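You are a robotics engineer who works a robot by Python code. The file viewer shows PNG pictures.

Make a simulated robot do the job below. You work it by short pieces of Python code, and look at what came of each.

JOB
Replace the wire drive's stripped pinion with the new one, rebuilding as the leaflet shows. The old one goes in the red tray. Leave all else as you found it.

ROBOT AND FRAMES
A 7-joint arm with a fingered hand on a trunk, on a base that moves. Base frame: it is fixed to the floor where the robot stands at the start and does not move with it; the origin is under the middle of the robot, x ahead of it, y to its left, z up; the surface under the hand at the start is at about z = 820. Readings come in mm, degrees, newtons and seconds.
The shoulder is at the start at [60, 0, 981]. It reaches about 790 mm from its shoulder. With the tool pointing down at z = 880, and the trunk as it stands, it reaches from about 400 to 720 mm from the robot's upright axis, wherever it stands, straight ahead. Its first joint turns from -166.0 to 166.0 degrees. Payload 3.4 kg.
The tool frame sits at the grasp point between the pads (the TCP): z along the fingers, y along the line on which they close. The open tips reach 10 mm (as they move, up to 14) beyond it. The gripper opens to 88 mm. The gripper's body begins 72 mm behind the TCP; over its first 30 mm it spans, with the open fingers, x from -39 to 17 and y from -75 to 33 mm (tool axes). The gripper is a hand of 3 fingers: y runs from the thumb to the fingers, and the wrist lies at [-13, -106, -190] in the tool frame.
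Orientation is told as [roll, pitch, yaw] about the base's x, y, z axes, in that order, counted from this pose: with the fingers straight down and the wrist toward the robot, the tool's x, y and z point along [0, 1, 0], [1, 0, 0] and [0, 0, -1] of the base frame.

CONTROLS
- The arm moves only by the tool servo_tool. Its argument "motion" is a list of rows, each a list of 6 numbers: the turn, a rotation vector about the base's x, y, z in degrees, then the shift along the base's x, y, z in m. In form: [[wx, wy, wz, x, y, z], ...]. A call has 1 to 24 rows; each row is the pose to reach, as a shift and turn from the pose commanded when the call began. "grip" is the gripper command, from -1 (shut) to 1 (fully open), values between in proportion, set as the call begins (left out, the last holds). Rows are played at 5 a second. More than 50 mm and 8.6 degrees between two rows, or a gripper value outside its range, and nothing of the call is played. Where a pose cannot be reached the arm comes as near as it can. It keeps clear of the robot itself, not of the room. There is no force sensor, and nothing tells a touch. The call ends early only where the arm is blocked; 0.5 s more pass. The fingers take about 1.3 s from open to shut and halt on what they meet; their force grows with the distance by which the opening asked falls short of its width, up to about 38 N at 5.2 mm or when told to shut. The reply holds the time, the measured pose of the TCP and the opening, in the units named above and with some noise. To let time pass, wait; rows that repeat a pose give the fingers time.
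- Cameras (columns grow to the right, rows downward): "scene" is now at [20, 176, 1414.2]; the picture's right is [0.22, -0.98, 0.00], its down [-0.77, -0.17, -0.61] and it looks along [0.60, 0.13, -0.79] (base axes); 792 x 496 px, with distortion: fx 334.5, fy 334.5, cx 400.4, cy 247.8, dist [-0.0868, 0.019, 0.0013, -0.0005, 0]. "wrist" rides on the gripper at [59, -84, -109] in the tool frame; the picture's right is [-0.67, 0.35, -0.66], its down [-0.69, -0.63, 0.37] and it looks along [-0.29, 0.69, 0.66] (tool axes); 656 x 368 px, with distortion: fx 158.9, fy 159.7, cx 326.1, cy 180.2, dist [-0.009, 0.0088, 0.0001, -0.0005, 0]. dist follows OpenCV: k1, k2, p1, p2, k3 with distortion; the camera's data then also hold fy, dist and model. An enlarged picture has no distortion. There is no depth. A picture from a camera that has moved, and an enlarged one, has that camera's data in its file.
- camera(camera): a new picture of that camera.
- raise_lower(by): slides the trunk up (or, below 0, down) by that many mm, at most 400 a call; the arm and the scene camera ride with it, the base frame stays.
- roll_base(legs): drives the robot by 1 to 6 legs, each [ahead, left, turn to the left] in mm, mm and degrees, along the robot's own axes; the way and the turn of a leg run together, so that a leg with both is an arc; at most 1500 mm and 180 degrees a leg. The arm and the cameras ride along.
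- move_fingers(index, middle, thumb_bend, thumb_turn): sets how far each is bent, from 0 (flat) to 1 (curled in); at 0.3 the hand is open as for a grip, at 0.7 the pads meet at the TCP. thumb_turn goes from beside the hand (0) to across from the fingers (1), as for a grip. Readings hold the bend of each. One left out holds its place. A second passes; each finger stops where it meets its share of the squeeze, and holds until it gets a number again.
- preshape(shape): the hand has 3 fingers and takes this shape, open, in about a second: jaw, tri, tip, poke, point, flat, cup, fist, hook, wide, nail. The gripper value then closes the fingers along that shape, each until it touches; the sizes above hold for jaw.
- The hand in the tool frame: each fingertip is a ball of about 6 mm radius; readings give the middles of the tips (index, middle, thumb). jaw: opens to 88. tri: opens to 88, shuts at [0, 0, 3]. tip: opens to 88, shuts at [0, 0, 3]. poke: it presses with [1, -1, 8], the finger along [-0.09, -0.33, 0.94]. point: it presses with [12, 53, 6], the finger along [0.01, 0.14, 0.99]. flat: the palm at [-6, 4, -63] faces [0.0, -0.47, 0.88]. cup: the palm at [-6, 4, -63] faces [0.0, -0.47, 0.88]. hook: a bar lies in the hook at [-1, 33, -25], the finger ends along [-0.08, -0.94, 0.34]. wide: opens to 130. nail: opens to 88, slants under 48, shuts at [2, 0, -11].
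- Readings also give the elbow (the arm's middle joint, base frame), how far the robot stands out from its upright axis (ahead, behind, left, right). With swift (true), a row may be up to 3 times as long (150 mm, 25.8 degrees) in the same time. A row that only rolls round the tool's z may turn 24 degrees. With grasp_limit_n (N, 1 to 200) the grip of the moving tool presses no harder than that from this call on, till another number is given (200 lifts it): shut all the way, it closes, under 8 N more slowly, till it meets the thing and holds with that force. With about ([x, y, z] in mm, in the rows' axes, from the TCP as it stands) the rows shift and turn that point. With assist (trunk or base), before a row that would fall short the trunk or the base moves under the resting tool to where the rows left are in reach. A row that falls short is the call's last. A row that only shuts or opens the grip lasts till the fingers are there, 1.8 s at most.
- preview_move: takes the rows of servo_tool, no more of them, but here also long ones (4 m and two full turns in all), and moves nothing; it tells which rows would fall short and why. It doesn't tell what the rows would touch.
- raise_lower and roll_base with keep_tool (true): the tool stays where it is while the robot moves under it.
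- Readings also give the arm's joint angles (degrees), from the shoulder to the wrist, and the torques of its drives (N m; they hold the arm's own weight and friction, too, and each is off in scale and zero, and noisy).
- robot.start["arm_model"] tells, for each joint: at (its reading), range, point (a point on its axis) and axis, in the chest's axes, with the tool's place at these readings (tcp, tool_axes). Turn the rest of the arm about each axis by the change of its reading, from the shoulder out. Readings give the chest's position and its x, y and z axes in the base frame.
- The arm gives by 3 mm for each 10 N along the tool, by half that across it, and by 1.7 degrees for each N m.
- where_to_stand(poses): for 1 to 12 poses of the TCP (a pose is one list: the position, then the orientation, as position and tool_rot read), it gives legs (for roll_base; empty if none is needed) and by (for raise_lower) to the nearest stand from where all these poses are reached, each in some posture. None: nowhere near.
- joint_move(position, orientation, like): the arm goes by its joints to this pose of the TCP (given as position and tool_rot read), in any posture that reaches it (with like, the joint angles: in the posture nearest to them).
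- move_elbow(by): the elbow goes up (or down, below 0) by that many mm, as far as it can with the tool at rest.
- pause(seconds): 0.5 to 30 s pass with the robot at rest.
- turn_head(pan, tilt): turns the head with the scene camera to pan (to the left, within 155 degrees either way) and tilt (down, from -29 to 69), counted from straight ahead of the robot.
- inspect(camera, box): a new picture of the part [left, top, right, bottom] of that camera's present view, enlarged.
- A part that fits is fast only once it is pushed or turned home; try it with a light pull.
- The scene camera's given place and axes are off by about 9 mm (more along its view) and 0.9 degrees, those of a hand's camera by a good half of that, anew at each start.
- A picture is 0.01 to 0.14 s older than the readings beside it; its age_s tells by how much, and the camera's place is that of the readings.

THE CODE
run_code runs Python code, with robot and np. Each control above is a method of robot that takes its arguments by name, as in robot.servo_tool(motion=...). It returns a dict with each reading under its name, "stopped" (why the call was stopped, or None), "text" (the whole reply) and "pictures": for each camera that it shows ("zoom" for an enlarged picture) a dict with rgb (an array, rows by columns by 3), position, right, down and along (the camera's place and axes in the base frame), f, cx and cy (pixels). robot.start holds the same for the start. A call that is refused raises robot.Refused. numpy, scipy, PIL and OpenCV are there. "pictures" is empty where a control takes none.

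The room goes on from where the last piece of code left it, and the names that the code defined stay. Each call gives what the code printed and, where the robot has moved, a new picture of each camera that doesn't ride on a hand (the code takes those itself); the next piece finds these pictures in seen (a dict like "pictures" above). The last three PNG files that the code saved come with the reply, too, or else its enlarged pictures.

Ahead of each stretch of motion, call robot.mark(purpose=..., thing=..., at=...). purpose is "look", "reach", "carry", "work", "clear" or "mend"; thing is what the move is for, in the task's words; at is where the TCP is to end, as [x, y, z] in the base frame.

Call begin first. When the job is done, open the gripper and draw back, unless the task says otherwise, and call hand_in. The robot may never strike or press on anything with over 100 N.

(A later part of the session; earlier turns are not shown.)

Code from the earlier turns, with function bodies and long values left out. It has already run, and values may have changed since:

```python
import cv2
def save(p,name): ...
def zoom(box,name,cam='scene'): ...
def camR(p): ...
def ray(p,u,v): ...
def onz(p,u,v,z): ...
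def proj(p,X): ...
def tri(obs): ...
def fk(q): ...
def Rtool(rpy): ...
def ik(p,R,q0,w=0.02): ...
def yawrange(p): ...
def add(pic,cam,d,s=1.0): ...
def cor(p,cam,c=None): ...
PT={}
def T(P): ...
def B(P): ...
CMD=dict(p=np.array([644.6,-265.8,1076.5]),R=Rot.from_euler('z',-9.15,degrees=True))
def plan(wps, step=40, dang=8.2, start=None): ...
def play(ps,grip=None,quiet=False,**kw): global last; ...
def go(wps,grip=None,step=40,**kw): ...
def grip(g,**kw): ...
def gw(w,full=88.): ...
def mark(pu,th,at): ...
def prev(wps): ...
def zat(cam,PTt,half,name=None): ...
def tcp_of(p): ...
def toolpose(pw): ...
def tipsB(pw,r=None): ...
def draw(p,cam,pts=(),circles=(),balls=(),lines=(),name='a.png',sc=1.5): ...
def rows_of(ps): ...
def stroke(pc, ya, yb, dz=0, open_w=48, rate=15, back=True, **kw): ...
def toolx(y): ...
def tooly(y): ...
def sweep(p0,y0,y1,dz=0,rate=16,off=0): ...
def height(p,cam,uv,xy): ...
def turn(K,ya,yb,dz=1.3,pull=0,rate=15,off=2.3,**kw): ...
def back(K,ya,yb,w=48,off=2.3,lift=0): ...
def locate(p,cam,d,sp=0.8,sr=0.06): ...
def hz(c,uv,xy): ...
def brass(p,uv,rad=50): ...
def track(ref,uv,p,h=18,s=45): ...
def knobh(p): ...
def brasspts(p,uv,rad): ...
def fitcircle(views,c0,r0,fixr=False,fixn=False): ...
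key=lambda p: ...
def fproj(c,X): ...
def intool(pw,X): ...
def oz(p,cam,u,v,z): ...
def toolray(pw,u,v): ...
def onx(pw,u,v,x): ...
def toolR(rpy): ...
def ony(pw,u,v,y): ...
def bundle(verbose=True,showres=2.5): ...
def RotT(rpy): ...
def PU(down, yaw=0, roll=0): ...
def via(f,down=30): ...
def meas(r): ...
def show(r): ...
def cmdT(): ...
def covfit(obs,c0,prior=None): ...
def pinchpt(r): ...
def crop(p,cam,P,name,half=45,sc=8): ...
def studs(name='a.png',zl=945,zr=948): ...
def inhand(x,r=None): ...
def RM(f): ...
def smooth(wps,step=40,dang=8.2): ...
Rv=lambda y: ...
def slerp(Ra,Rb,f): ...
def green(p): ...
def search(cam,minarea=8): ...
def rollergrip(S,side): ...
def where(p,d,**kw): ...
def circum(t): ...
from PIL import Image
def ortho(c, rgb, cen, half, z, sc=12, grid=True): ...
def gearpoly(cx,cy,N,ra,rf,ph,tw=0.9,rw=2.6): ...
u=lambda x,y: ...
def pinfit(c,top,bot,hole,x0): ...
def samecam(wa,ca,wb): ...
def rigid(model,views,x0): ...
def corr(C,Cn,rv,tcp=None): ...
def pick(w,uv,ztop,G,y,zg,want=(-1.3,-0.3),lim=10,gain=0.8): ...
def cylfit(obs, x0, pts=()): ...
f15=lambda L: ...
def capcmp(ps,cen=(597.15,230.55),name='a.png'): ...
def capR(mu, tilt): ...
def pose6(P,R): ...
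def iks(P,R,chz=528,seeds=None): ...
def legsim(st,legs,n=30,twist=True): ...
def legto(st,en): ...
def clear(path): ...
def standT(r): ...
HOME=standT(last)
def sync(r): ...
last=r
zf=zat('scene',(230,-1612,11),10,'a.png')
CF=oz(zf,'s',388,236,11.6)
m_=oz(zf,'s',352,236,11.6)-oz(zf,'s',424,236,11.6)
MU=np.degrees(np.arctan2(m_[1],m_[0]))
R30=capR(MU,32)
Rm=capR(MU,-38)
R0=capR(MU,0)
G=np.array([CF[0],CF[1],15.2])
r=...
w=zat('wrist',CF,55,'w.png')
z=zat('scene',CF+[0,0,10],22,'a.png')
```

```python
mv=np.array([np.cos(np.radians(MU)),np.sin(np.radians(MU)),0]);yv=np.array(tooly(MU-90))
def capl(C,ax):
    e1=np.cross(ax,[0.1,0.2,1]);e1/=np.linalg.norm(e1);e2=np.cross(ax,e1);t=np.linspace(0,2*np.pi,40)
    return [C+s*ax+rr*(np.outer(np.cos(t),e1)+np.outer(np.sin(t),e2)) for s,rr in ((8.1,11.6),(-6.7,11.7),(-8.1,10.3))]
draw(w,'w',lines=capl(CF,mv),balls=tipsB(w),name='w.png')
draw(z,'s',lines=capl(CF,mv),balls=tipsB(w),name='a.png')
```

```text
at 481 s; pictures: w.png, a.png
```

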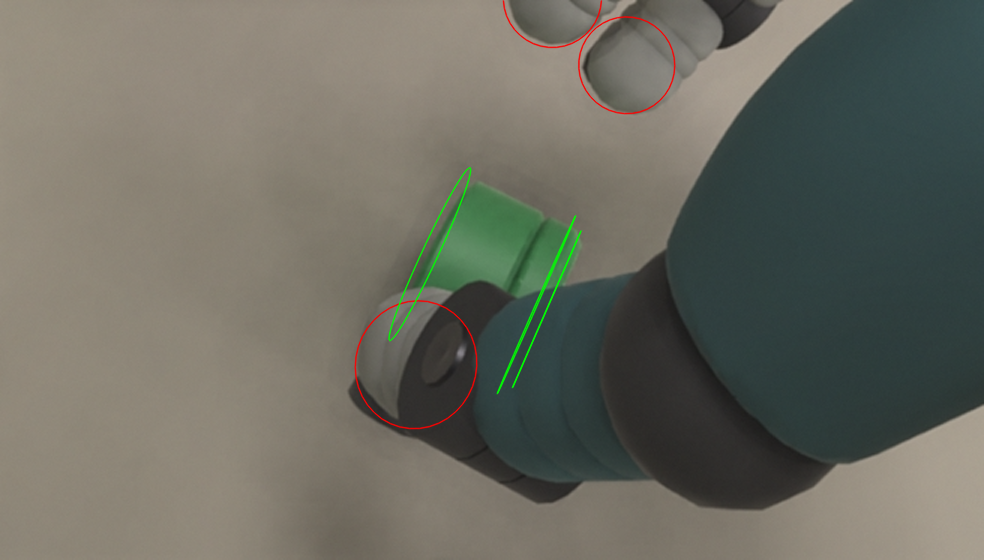

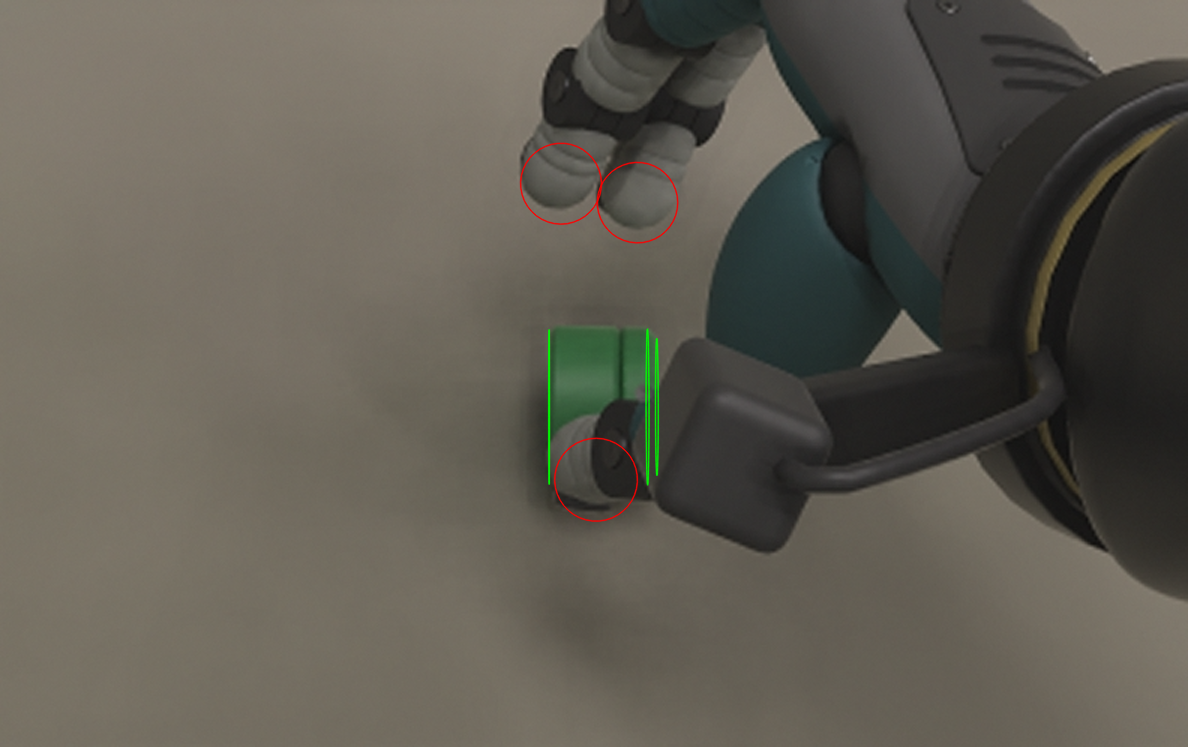

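```python
G=CF-0.9*mv-0.8*yv;G[2]=14.6
r=go([(G,R30,6)])
w=zat('wrist',CF,45,'t.jpg');print(tcp_of(w))
draw(w,'w',lines=capl(CF,mv),balls=tipsB(w),name='w0.png')
r=grip(-1,grasp_limit_n=5)
w=zat('wrist',CF,45,'w.png');print(tcp_of(w),T(tipsB(w)))
z=zat('scene',CF,16,'a.png')
```

```text
t482.6 pos [  227.16 -1613.94    14.6 ] | d [-1.62 -1.07  0.  ] drot [0.36 0.01 0.34] | w 33.3 q [42.7, 101.6, 27.3, 83.0, -44.5, -26.8, 14.2] stop None
(array([  227.64, -1613.25,    14.53]), array([  31.89,    0.35, -122.14]))
t483.8 pos [  227.36 -1613.91    14.5 ] | d [-1.42 -1.04 -0.1 ] drot [0.36 0.01 0.34] | w 17.5 q [42.7, 101.6, 27.3, 83.0, -44.4, -26.8, 14.2] stop None
 tips [[5.4, 14.8, 4.1], [-9.2, 15.9, 2.6], [-0.3, -16.5, 3.3]] bend [0.62, 0.61, 0.62, 1.0]
(array([  227.84, -1613.21,    14.52]), array([  31.89,    0.35, -122.13])) [[  225.67 -1629.33    13.81]
 [  213.94 -1623.21     7.36]
 [  237.87 -1600.01    11.67]]
at 484 s; pictures: scene, w0.png, w.png, a.png
```

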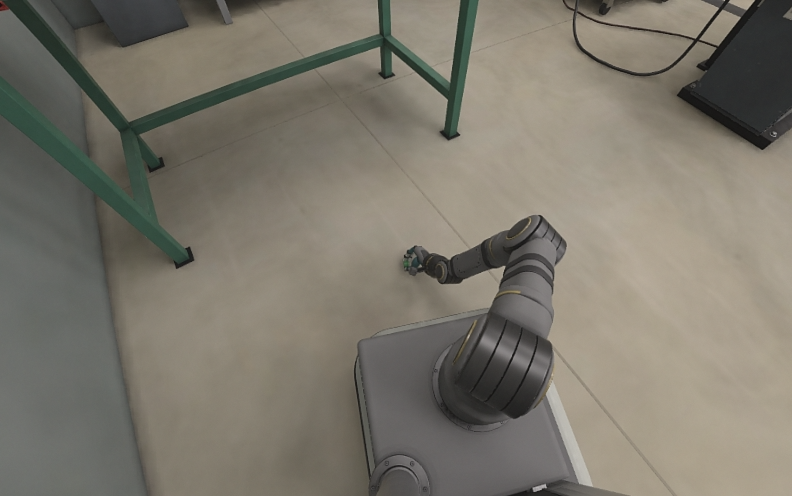

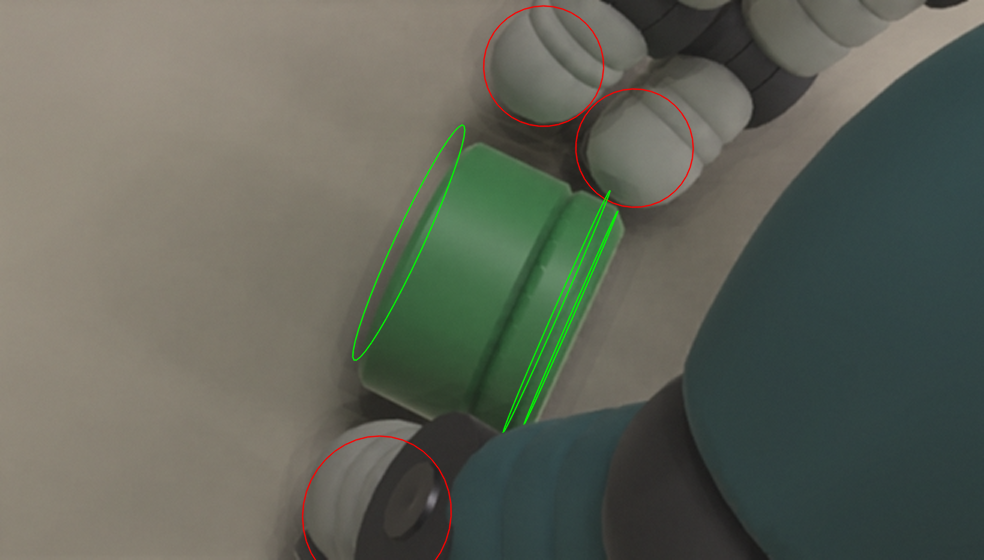

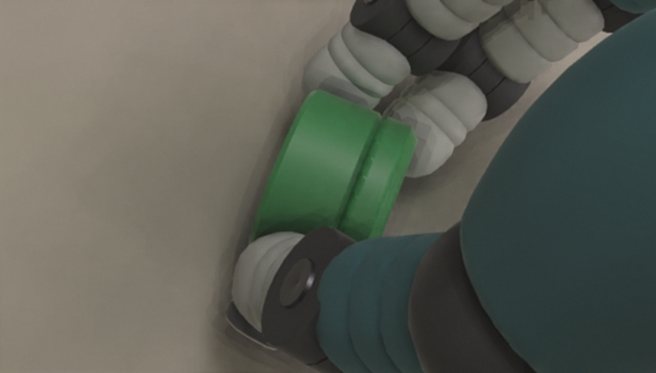

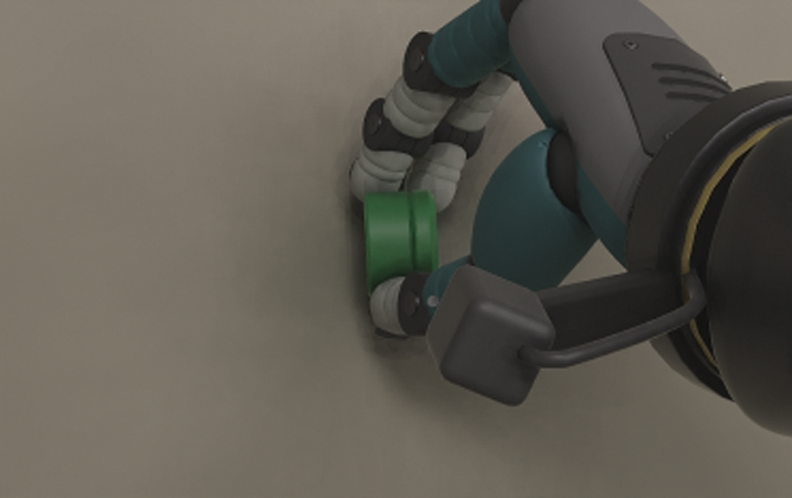

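```python
Rm=capR(MU,-42)
prev([((G[0],G[1],25),capR(MU,0)),((G[0],G[1],14),Rm)])
r=go([((G[0],G[1],21),capR(MU,28),4),((G[0],G[1],27),capR(MU,0)),((G[0],G[1],21),capR(MU,-36)),((G[0],G[1],16),Rm,3)])
w=zat('wrist',CF,45,'w.png');print(tcp_of(w),T(tipsB(w)),r['fingertips'])
z=zat('scene',CF,16,'a.png')
```

```text
every row is in reach
fingertips at the last pose, as now bent (base frame): [[-42.0, -1641.0, 8.0], [-50.0, -1636.0, 18.0], [-23.0, -1615.0, 12.0]]
t487.0 pos [  228.48 -1613.93    16.4 ] | d [-0.3  -1.06  0.4 ] drot [ 0.17 -0.11 -0.07] | w 17.5 q [-21.2, 101.2, 4.7, 60.0, 87.5, -54.9, -80.3] stop None
(array([  227.23, -1613.89,    15.11]), array([ -41.98,    0.29, -122.63])) [[  220.35 -1627.02     8.38]
 [  212.02 -1622.11    18.28]
 [  234.09 -1598.68    12.95]] [[5.4, 14.8, 4.1], [-8.4, 15.1, 3.2], [-0.3, -16.5, 3.3]]
at 487 s; pictures: scene, w.png, a.png
```

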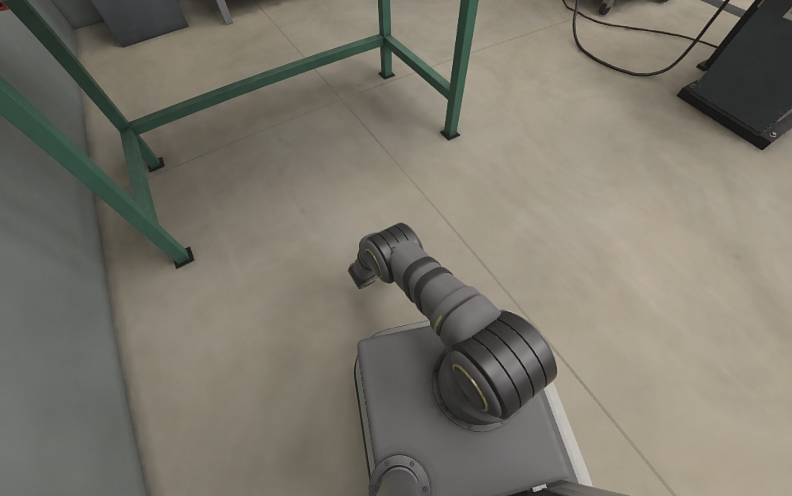

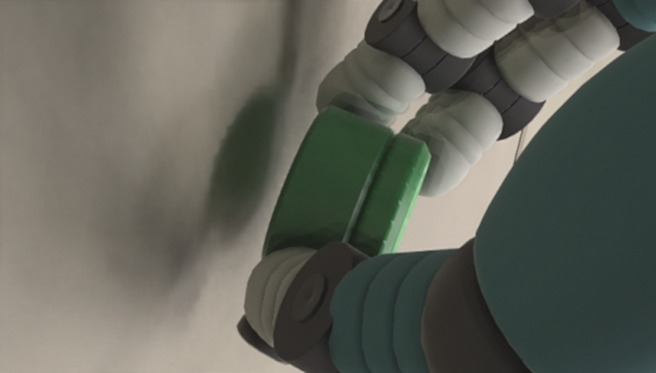

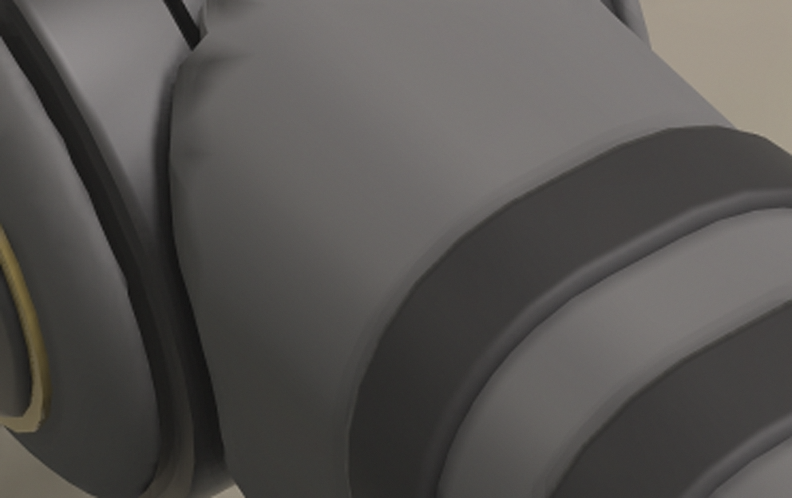

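```python
r=go([((G[0],G[1],13.2),Rm,3)])
r=grip(gw(38))
w=zat('wrist',CF,45,'w0.png')
```

```text
t487.6 pos [  228.74 -1614.9     13.6 ] | d [-0.04 -2.03  0.4 ] drot [ 0.08 -0.05 -0.07] | w 17.8 q [-21.2, 102.0, 4.7, 58.9, 87.5, -54.9, -80.5] stop None
t489.0 pos [  229.05 -1614.95    13.1 ] | d [ 0.27 -2.08 -0.1 ] drot [ 0.08 -0.05  0.03] | w 39.4 q [-21.2, 102.1, 4.7, 58.8, 87.5, -54.9, -80.4] stop None
 tips [[5.3, 25.6, 3.2], [-9.9, 25.0, 3.1], [-0.5, -26.1, 2.7]] bend [0.52, 0.53, 0.52, 1.0]
at 489 s; pictures: scene, w0.png
```

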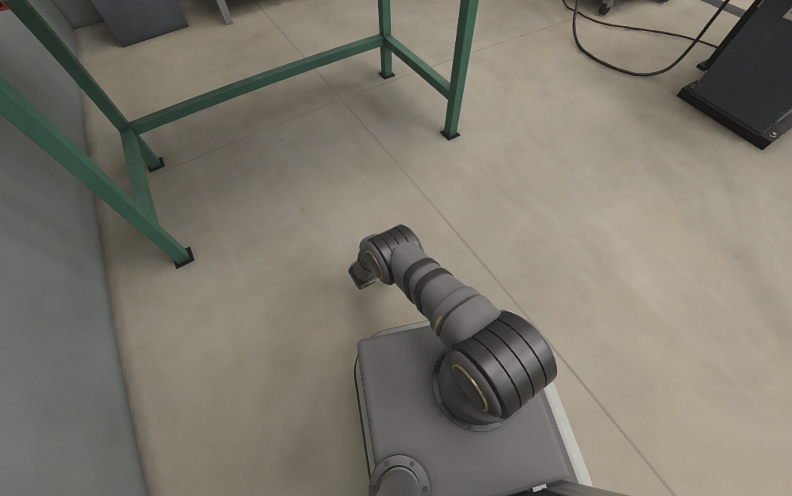

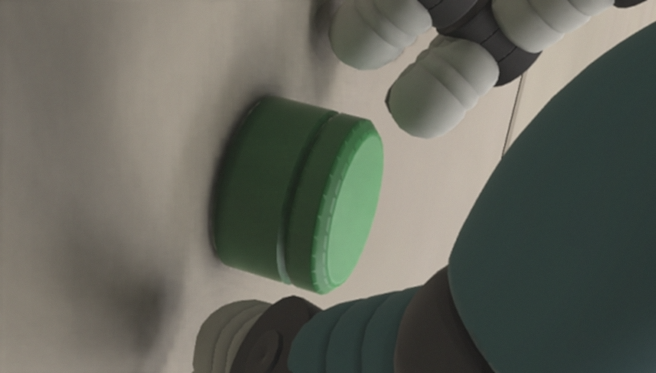

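```python
P=oz(w,'w',356,208,16.2);print(P)
Pg=G-3.0*mv;print(Pg)
y=MU-90
G=Pg+1.5*mv
r=go([((G[0],G[1],18),capR(MU,-34),6),((G[0],G[1],20),capR(MU,0))])
w=zat('wrist',(G[0],G[1],12),45,'w.png');print(tcp_of(w))
z=zat('scene',(G[0],G[1],12),16,'a.png')
```

```text
[  229.75 -1612.1     16.2 ]
[  226.25 -1611.26    14.6 ]
t490.8 pos [  225.81 -1613.76    20.9 ] | d [-1.7  -1.69  0.9 ] drot [ 0.03 -0.14  0.03] | w 39.3 q [1.4, 86.3, 6.2, 89.5, 20.6, -34.5, -11.8] stop None
(array([  226.73, -1613.5 ,    20.09]), array([   0.22,    0.12, -122.6 ]))
at 491 s; pictures: scene, w.png, a.png
```

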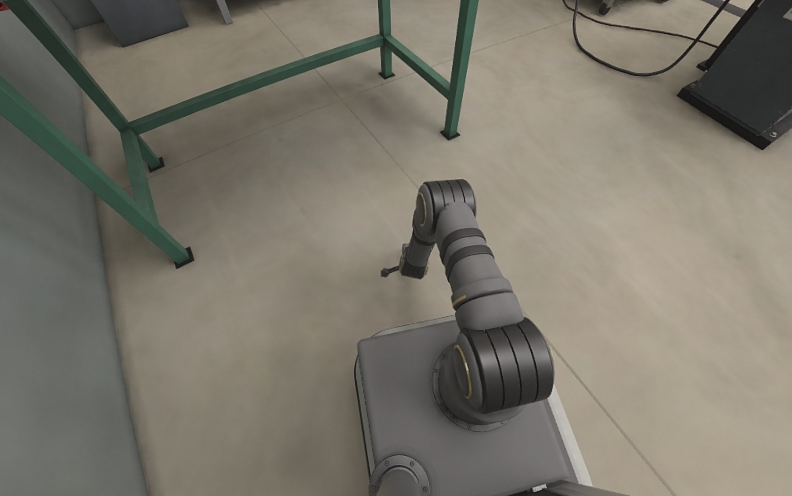

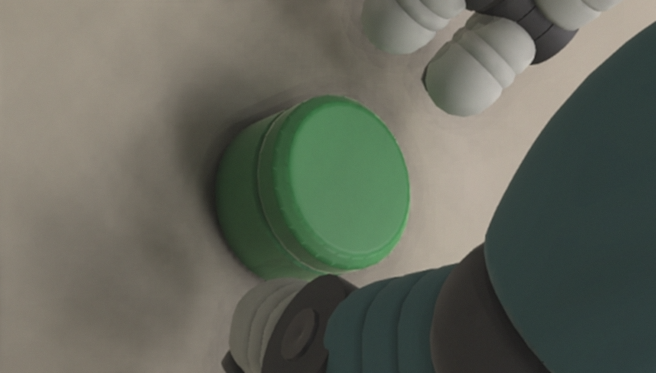

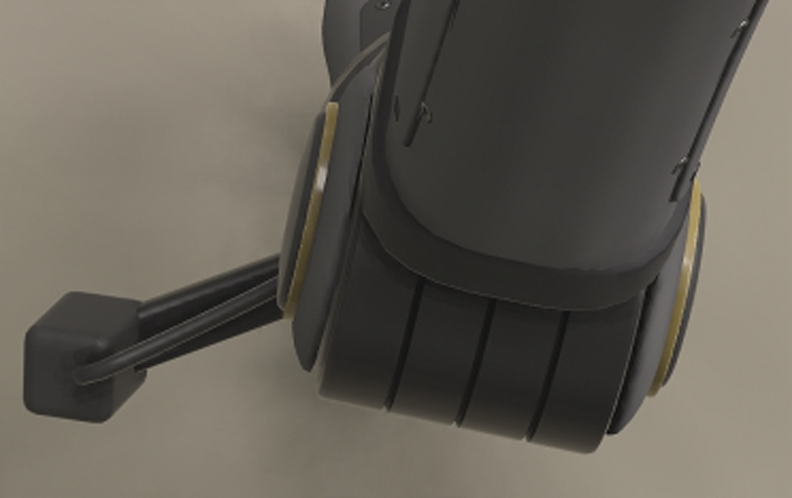

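```python
G2=pick(w,(349,178),16.2-0.4,G.copy(),y,13.6,want=(-1.0,-0.3),lim=6,gain=0.9)
w=zat('wrist',(G2[0],G2[1],12),36,'w.png');print(tcp_of(w))
WFLOOR=w
```

```text
[  227.23 -1612.48    15.8 ] [-0.15 -1.12  4.31]
t491.7 pos [  227.51 -1612.37    13.6 ] | d [-1.04 -0.51  0.  ] drot [ 0.03 -0.14  0.03] | w 39.3 q [1.1, 87.7, 6.2, 88.1, 20.8, -34.5, -11.9] stop None
t493.4 pos [  227.5  -1612.27    13.6 ] | d [-1.05 -0.41  0.  ] drot [ 0.03 -0.14  0.03] | w 19.0 q [1.1, 87.7, 6.2, 88.1, 20.8, -34.6, -11.9] stop None
 tips [[5.1, 15.0, 2.7], [-9.0, 15.4, 3.1], [-0.4, -15.5, 1.4]] bend [0.62, 0.62, 0.62, 1.0]
(array([  228.25, -1612.33,    12.96]), array([   0.17,    0.17, -122.64]))
at 493 s; pictures: scene, w.png
```

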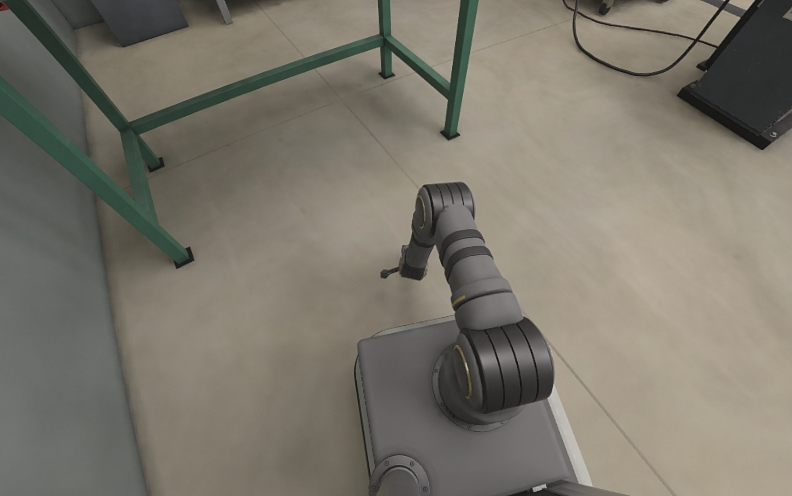

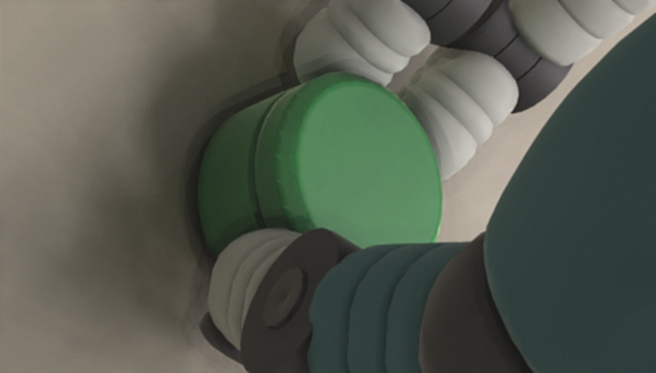

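```python
st=standT(last);h=st[2];fw=np.array([np.cos(np.radians(h)),np.sin(np.radians(h)),0]);lf=np.array([-fw[1],fw[0],0]);O=np.array([st[0],st[1],0])
TP=O+430*fw+40*lf+[0,0,567]
wps=[((G2[0],G2[1],30),y,8),((G2[0],G2[1],150),y+10,35),(O+475*fw+20*lf+[0,0,380],h+30,38),(TP,h+55,38)]
prev(wps)
mark('mend','fallen green cap',TP)
r=go(wps);print(r['fingertips'],T(r['elbow']))
mark('mend','fallen green cap',TP+[0,0,450])
r=robot.raise_lower(by=400);r=robot.raise_lower(by=49);last=r;sync(r);print(r['stopped'],r['chest position'],r['trunk travel left (down, up)'],r['fingertips'],standT(r))
w=zat('wrist',cmdT()[0],36,'w.png')
```

```text
every row is in reach
fingertips at the last pose, as now bent (base frame): [[22.0, -1604.0, 564.0], [9.0, -1610.0, 564.0], [4.0, -1579.0, 565.0]]
t498.0 pos [  265.6  -1569.83   566.4 ] | d [-0.53 -0.11 -0.6 ] drot [ 0.3   0.09 -0.  ] | w 18.3 q [91.3, 39.0, 108.3, 106.8, -14.5, 57.7, -39.1] stop None
[[4.8, 13.6, 3.5], [-9.2, 14.1, 2.7], [0.3, -14.7, 1.8]] [  199.71 -1178.02   740.9 ]
None [188.3, -1196.0, 979.5] [-453.0, 137.0] [[5.2, 11.7, 2.4], [-9.2, 13.6, 1.6], [-1.9, -12.6, 1.7]] [  375.61 -1151.97  -110.  ]
at 505 s; pictures: scene, w.png
```

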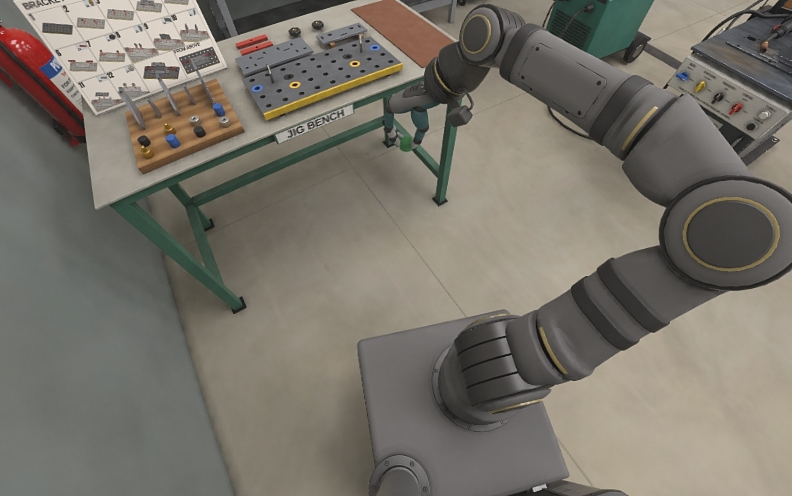

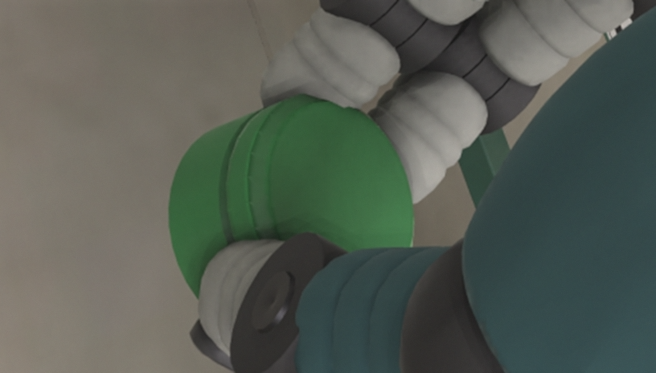

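```python
z=zoom([385,125,430,160],'a.png')
r=robot.inspect(camera='wrist',box=[290,150,410,220]);w=r['pictures']['zoom'];save(w,'w.png')
print(last['clock'],{k:v for k,v in r.items() if k in ('clock','fingertips','width','bend')})
```

```text
504.6 {}
at 505 s; pictures: a.png, w.png
```

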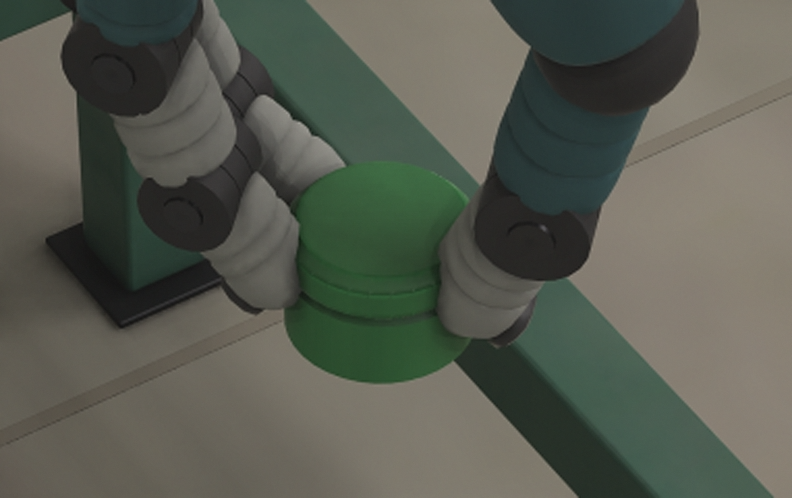

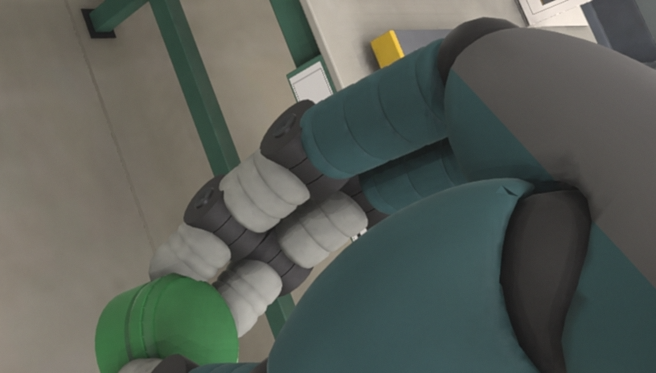

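```python
print(last['bend'],last['width'],last['text'][:1500])
mark('mend','fallen green cap',cmdT()[0])
r=play([(CMD['p'],CMD['R'])]*2,grip=-1,grasp_limit_n=5);print(r['fingertips'],r['bend'],r['width'])
z=zoom([385,125,430,160],'a.png')
w=zat('wrist',cmdT()[0],36,'w.png')
```

```text
[0.66, 0.64, 0.64, 1.0] 16.3 clock: 504.6
position: [11.0, -1593.2, 1015.9]
tool_rot: [0.1, 0.2, -64.2]
width: 16.3
shape: jaw
bend: [0.66, 0.64, 0.64, 1.0]
fingertips: [[5.2, 11.7, 2.4], [-9.2, 13.6, 1.6], [-1.9, -12.6, 1.7]]
joint angles: [91.3, 39.0, 108.2, 106.7, -14.4, 57.8, -39.1]
joint torques: [0.58, -4.0, 4.38, -4.53, 0.3, -0.29, 0.15]
elbow: [6.9, -1197.0, 1189.2]
trunk travel left (down, up): [-453.0, 137.0]
robot x, y, heading: [186.6, -1197.2, -119.2]
stands out: [472.0, 266.0, 280.0, 264.0]
chest position: [188.3, -1196.0, 979.5]
chest axes: [[-0.4944, -0.8692, 0.0004], [0.8692, -0.4944, -0.0002], [0.0004, 0.0002, 1.0]]
head pan, tilt: [-12.1, 60.0]
t505.1 pos [  265.94 -1570.69  1016.2 ] | d [0.36 0.26 0.3 ] drot [0. 0. 0.] | w 14.7 q [91.4, 39.0, 108.3, 106.8, -14.4, 57.8, -39.1] stop None
[[5.7, 11.5, 2.9], [-9.2, 13.6, 1.6], [-0.9, -13.1, 3.1]] [0.65, 0.64, 0.64, 1.0] 14.7
at 505 s; pictures: scene, a.png, w.png
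```

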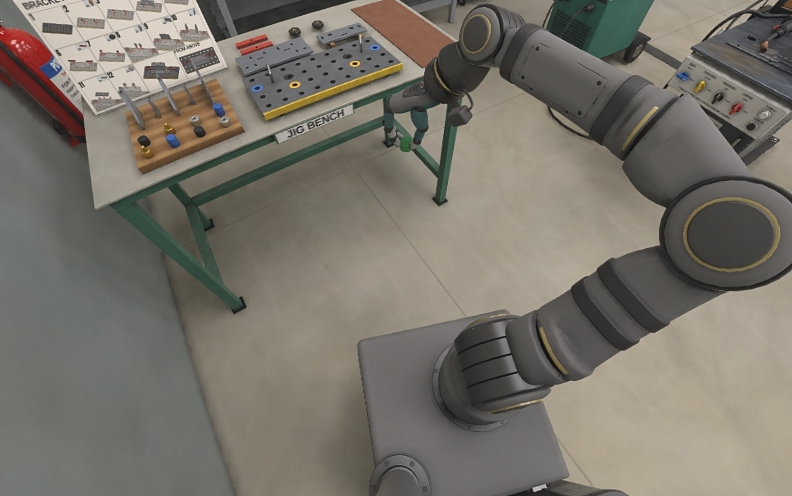

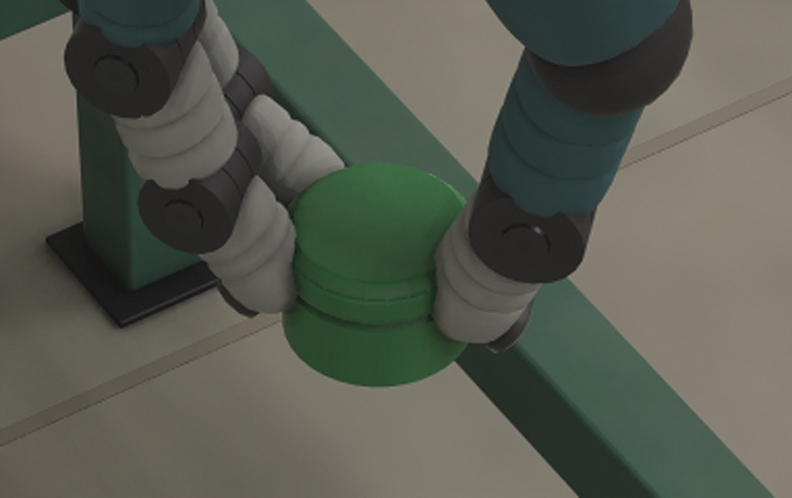

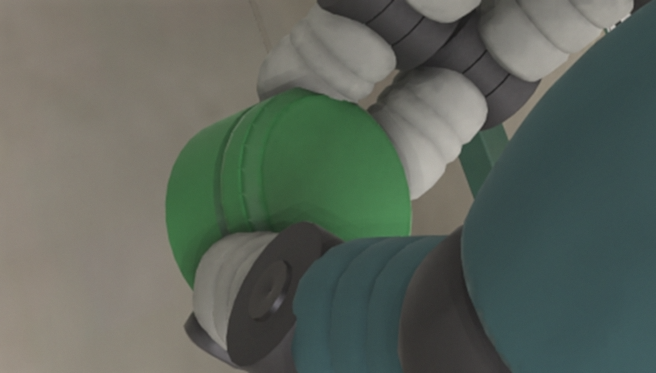

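```python
def toolview(p,cen=(-2,0,3),half=26,N=600):
    P0,Rt=toolpose(p);c=p
    o=Rt.T@(np.array(p['position'])-P0);d=np.array(cen)-o;L=np.linalg.norm(d);d/=L
    ex=np.cross(d,[0,0,-1.]);ex/=np.linalg.norm(ex);ey=np.cross(d,ex)
    s=np.linspace(-half,half,N);U,V=np.meshgrid(s,s);X=np.array(cen)+U.reshape(-1,1)*ex+V.reshape(-1,1)*ey
    uv=fproj(c,P0+X@Rt.T).astype(np.float32).reshape(N,N,2)
    return cv2.remap(p['rgb'],uv[...,0],uv[...,1],cv2.INTER_CUBIC)
A=toolview(WFLOOR);Bv=toolview(w)
im=np.hstack([A,Bv]).copy()
for y_ in range(0,600,58):cv2.line(im,(0,y_),(1200,y_),(255,255,0),1)
for x_ in (150,300,450,750,900,1050):cv2.line(im,(x_,0),(x_,600),(255,255,0),1)
Image.fromarray(im).save('a.png')
```

```text
at 505 s; pictures: a.png
```

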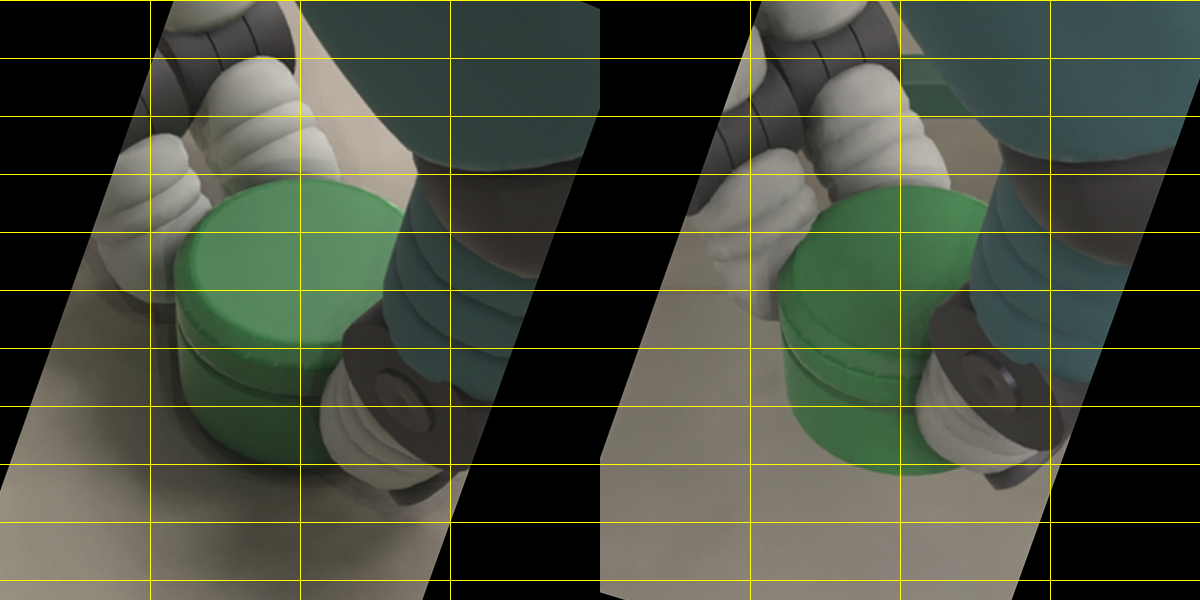

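```python
r=robot.move_fingers(index=0.638,middle=0.632,thumb_bend=0.632);last=r;print(r['stopped'],r['clock'],r['fingertips'],r['bend'],r['width'])
w1=zat('wrist',cmdT()[0],36,'t.jpg')
def tv(ps,name='a.png'):
    im=np.hstack([toolview(p,N=480) for p in ps]).copy()
    for y_ in range(0,480,46):cv2.line(im,(0,y_),(im.shape[1],y_),(255,255,0),1)
    for x_ in range(0,im.shape[1],120):cv2.line(im,(x_,0),(x_,480),(255,255,0),1)
    Image.fromarray(im).save(name)
tv([WFLOOR,w,w1])
```

```text
None 506.5 [[4.8, 13.3, 2.8], [-8.9, 15.8, 3.0], [-0.4, -14.5, 2.1]] [0.63, 0.62, 0.62, 1.0] 13.9
at 507 s; pictures: scene, a.png
```

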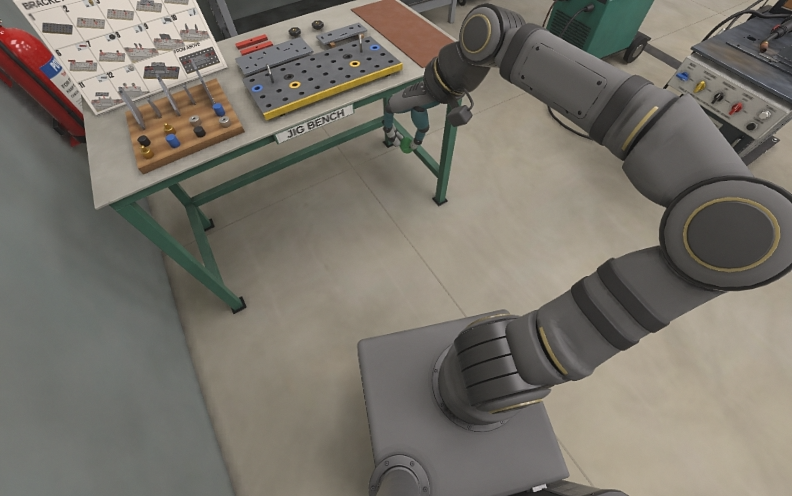

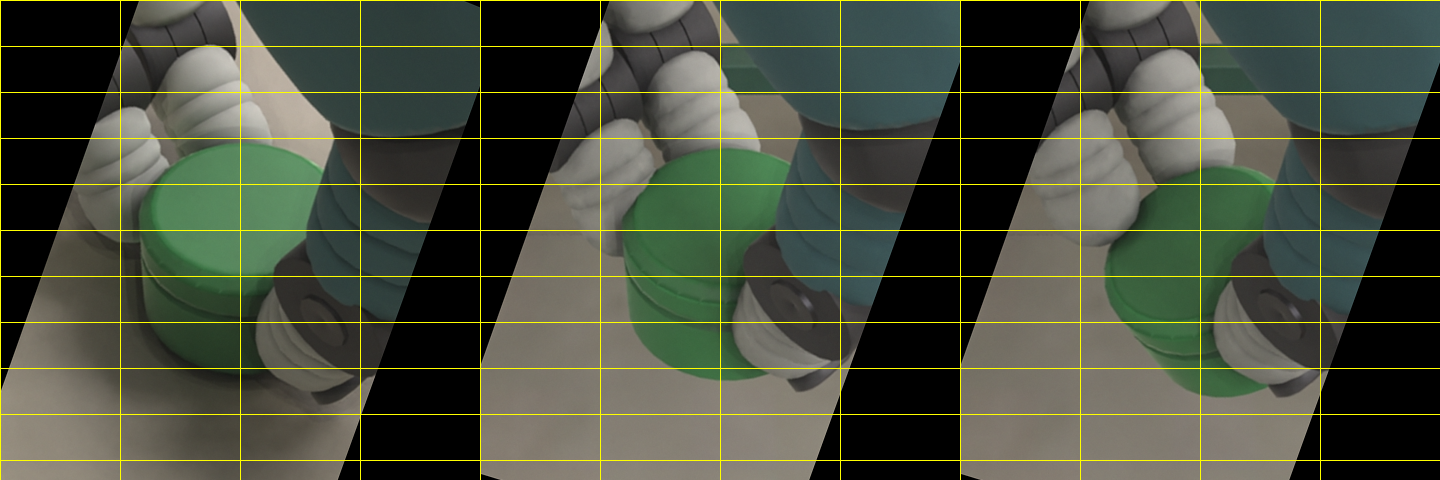

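```python
z=zoom([388,128,426,158],'a.png')
w=zat('wrist',cmdT()[0]-[0,0,4],36,'w.png')
```

```text
at 507 s; pictures: a.png, w.png
```

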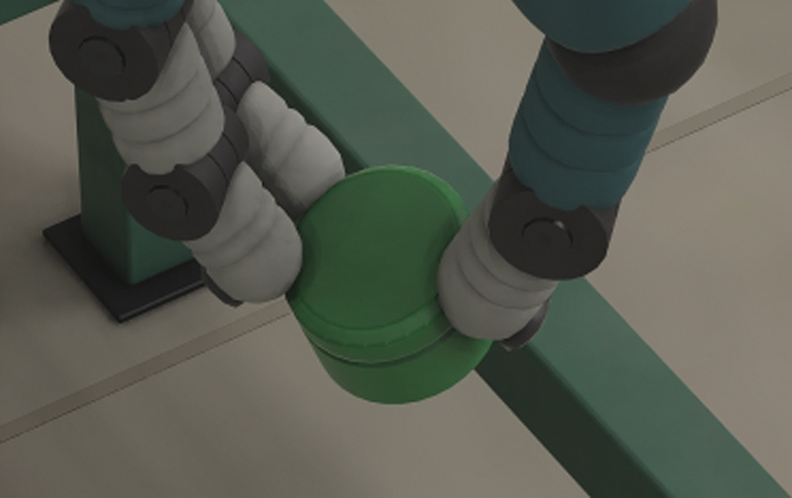

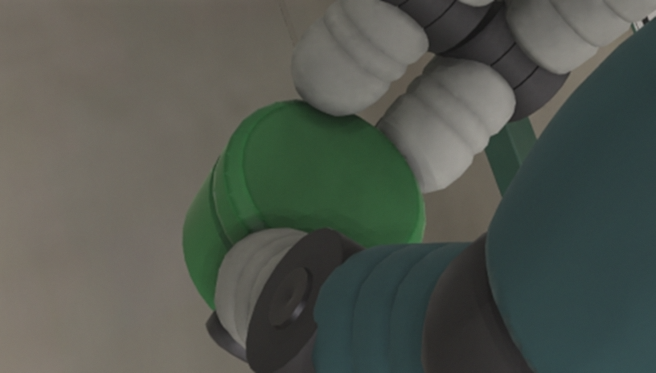

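```python
st=standT(last)
way=[st,(320,-915,-72),(0,72,-72)]
legs=[legto(np.array(a,float),b) for a,b in zip(way,way[1:])];print(legs,clear(legsim(st,legs)))
w0_=w
mark('mend','fallen green cap',(170,-325,1016))
r=robot.roll_base(legs=legs);last=r;sync(r);print(r['stopped'],r['clock'],standT(r),r['fingertips'],r['bend'])
w=zat('wrist',cmdT()[0]-[0,0,4],36,'t.jpg')
tv([w0_,w])
```

```text
[[-240.3, -60.8, 38.0], [-1037.6, 0.7, 0.0]] 62.47562184102878
None 513.6 [  2.72  65.17 -72.1 ] [[4.8, 13.3, 2.8], [-9.0, 13.4, 2.8], [-0.1, -14.6, 2.9]] [0.63, 0.63, 0.64, 1.0]
at 514 s; pictures: scene, a.png
```

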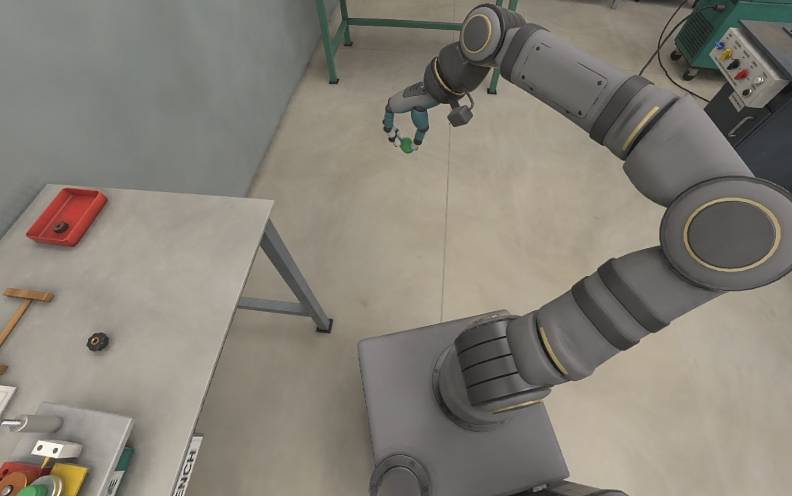

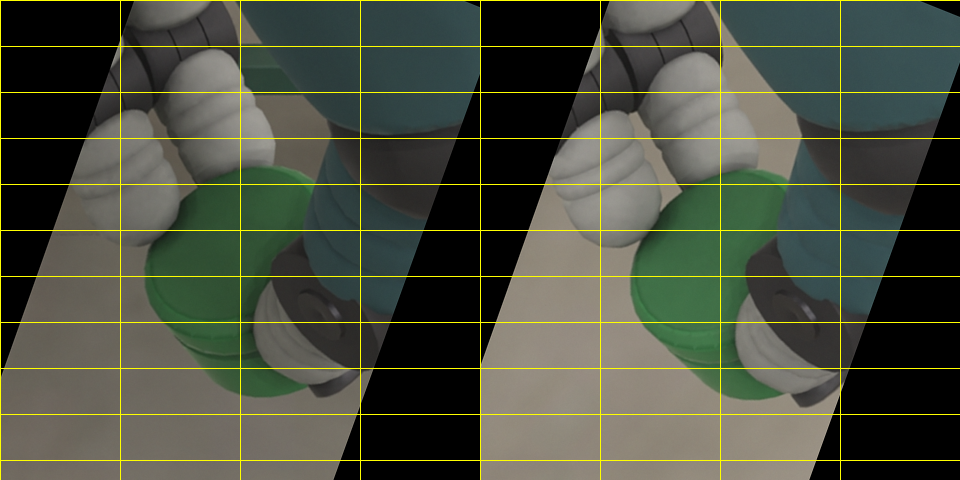

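```python
st=standT(last)
way=[st,(45,75,0),HOME]
legs=[legto(np.array(a,float),b) for a,b in zip(way,way[1:])];cl=clear(legsim(st,legs));print(legs,cl)
assert cl>40
w0_=w
mark('mend','fallen green cap',(664,112,1016))
r=robot.roll_base(legs=legs);last=r;sync(r);print(r['stopped'],r['clock'],standT(r),r['fingertips'],r['bend'],cmdT()[0])
mark('mend','fallen green cap',(640,-60,842))
r=go([((645,10,960),55,38),((640,-55,880),55,35),((640,-60,850),55,15)])
w=zat('wrist',cmdT()[0]-[0,0,4],36,'w.png')
tv([w0_,w])
print(r['fingertips'])
```

```text
[[30.4, 35.1, 72.1], [188.6, -2.6, 0.0]] 72.38235037472725
None 518.5 [230.21  78.52   2.  ] [[4.8, 13.3, 2.8], [-9.0, 13.4, 2.8], [-0.1, -14.6, 2.9]] [0.63, 0.63, 0.64, 1.0] [ 659.7   138.15 1016.  ]
t520.9 pos [639.66 -61.52 850.3 ] | d [-0.34 -1.52  0.3 ] drot [0.14 0.02 0.1 ] | w 14.1 q [102.1, 61.3, 84.0, 109.6, -29.6, 55.3, -65.3] stop None
[[4.8, 13.3, 2.8], [-9.0, 13.4, 2.8], [-0.1, -14.6, 2.9]]
at 521 s; pictures: scene, w.png, a.png
```

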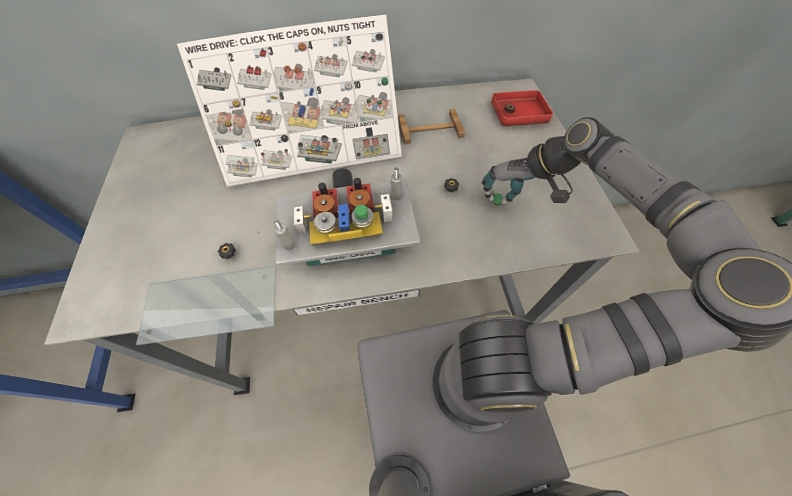

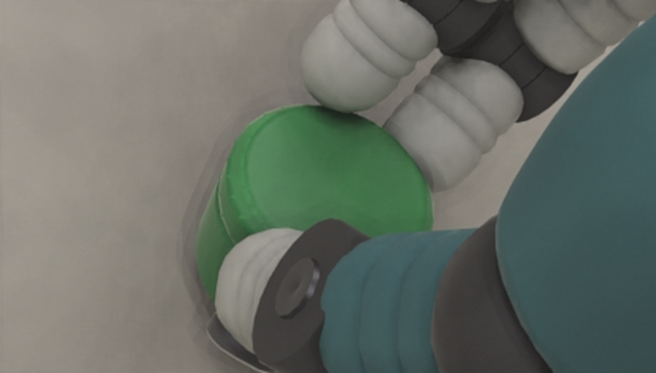

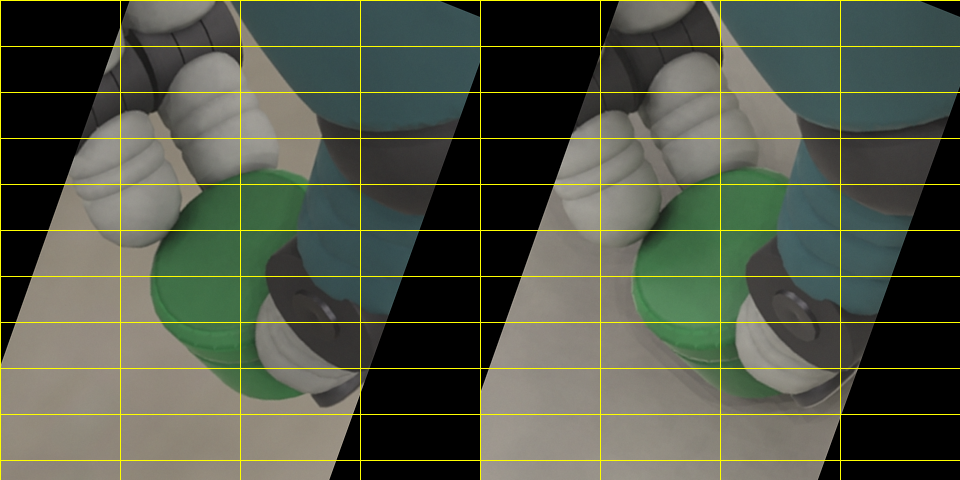

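```python
r=go([((640,-60,840),55,4)])
r=grip(gw(38))
w=zat('wrist',(640,-60,830),45,'w.png');print(tcp_of(w))
z=zat('scene',(640,-60,830),16,'a.png')
```

```text
t521.9 pos [640.57 -60.26 840.2 ] | d [ 0.57 -0.26  0.2 ] drot [ 0.08 -0.06  0.1 ] | w 14.8 q [101.5, 61.9, 82.7, 109.8, -30.4, 54.1, -65.6] stop None
t523.3 pos [639.85 -61.39 840.3 ] | d [-0.15 -1.39  0.3 ] drot [0.14 0.02 0.1 ] | w 38.4 q [101.6, 61.9, 82.6, 109.9, -30.4, 54.1, -65.7] stop None
 tips [[5.8, 23.6, 3.3], [-9.0, 23.8, 2.8], [-0.9, -25.5, 2.7]] bend [0.54, 0.53, 0.53, 1.0]
(array([640.12, -60.68, 838.93]), array([-0.01, -0.03, 55.18]))
at 523 s; pictures: scene, w.png, a.png
```

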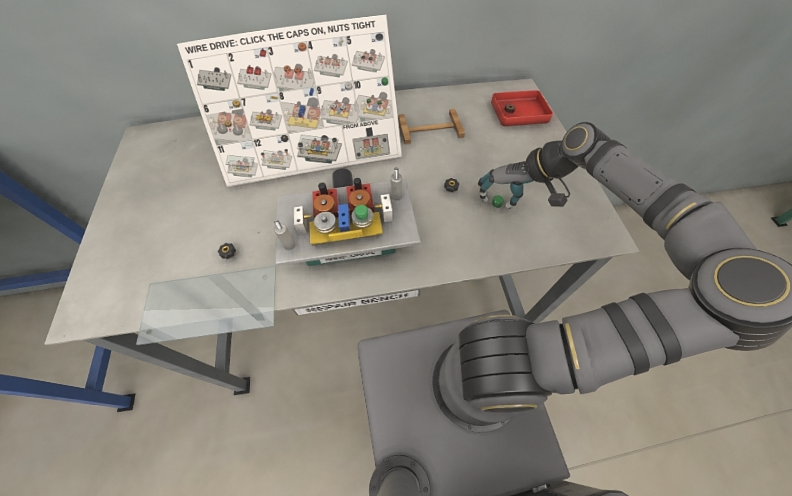

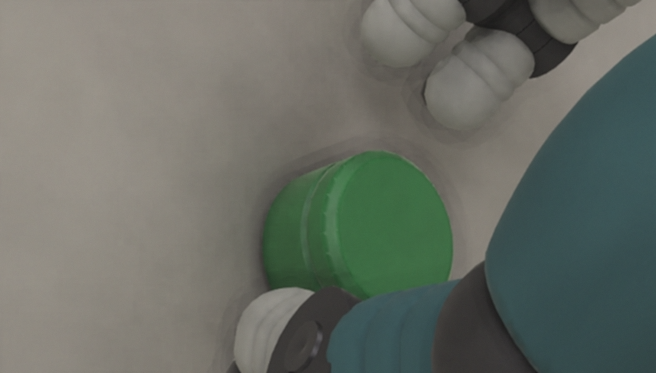

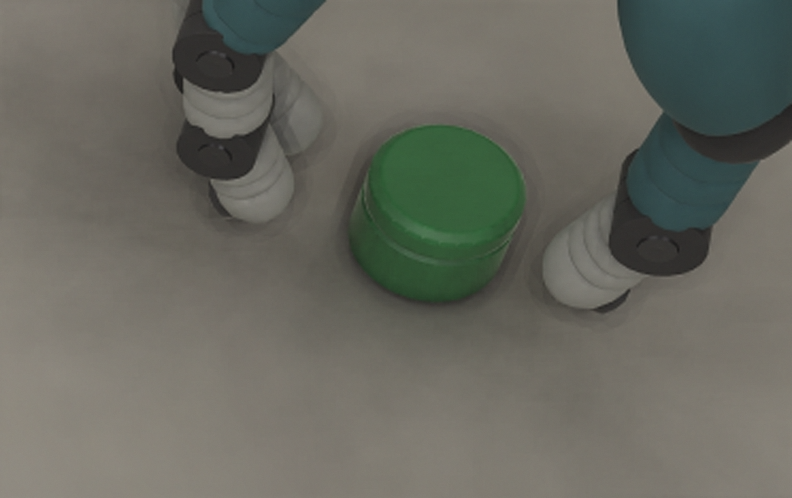

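```python
zd=zat('scene',(610,264.5,915),62,'t.jpg')
draw(zd,'s',pts=[T(PT[n]) for n in ('wl1','wl2','wh1','wh2','opinL','opinR','shL')],circles=[((597.15,230.55,930),11.7)],name='a.png',sc=2)
print(oz(z,'s',446,179,835.7),oz(w,'w',394,228,835.7),intool(w,oz(w,'w',394,228,835.7)))
```

```text
[647.13 -68.21 835.7 ] [646.28 -66.85 835.7 ] [-8.59 -1.54  3.26]
at 523 s; pictures: a.png
```

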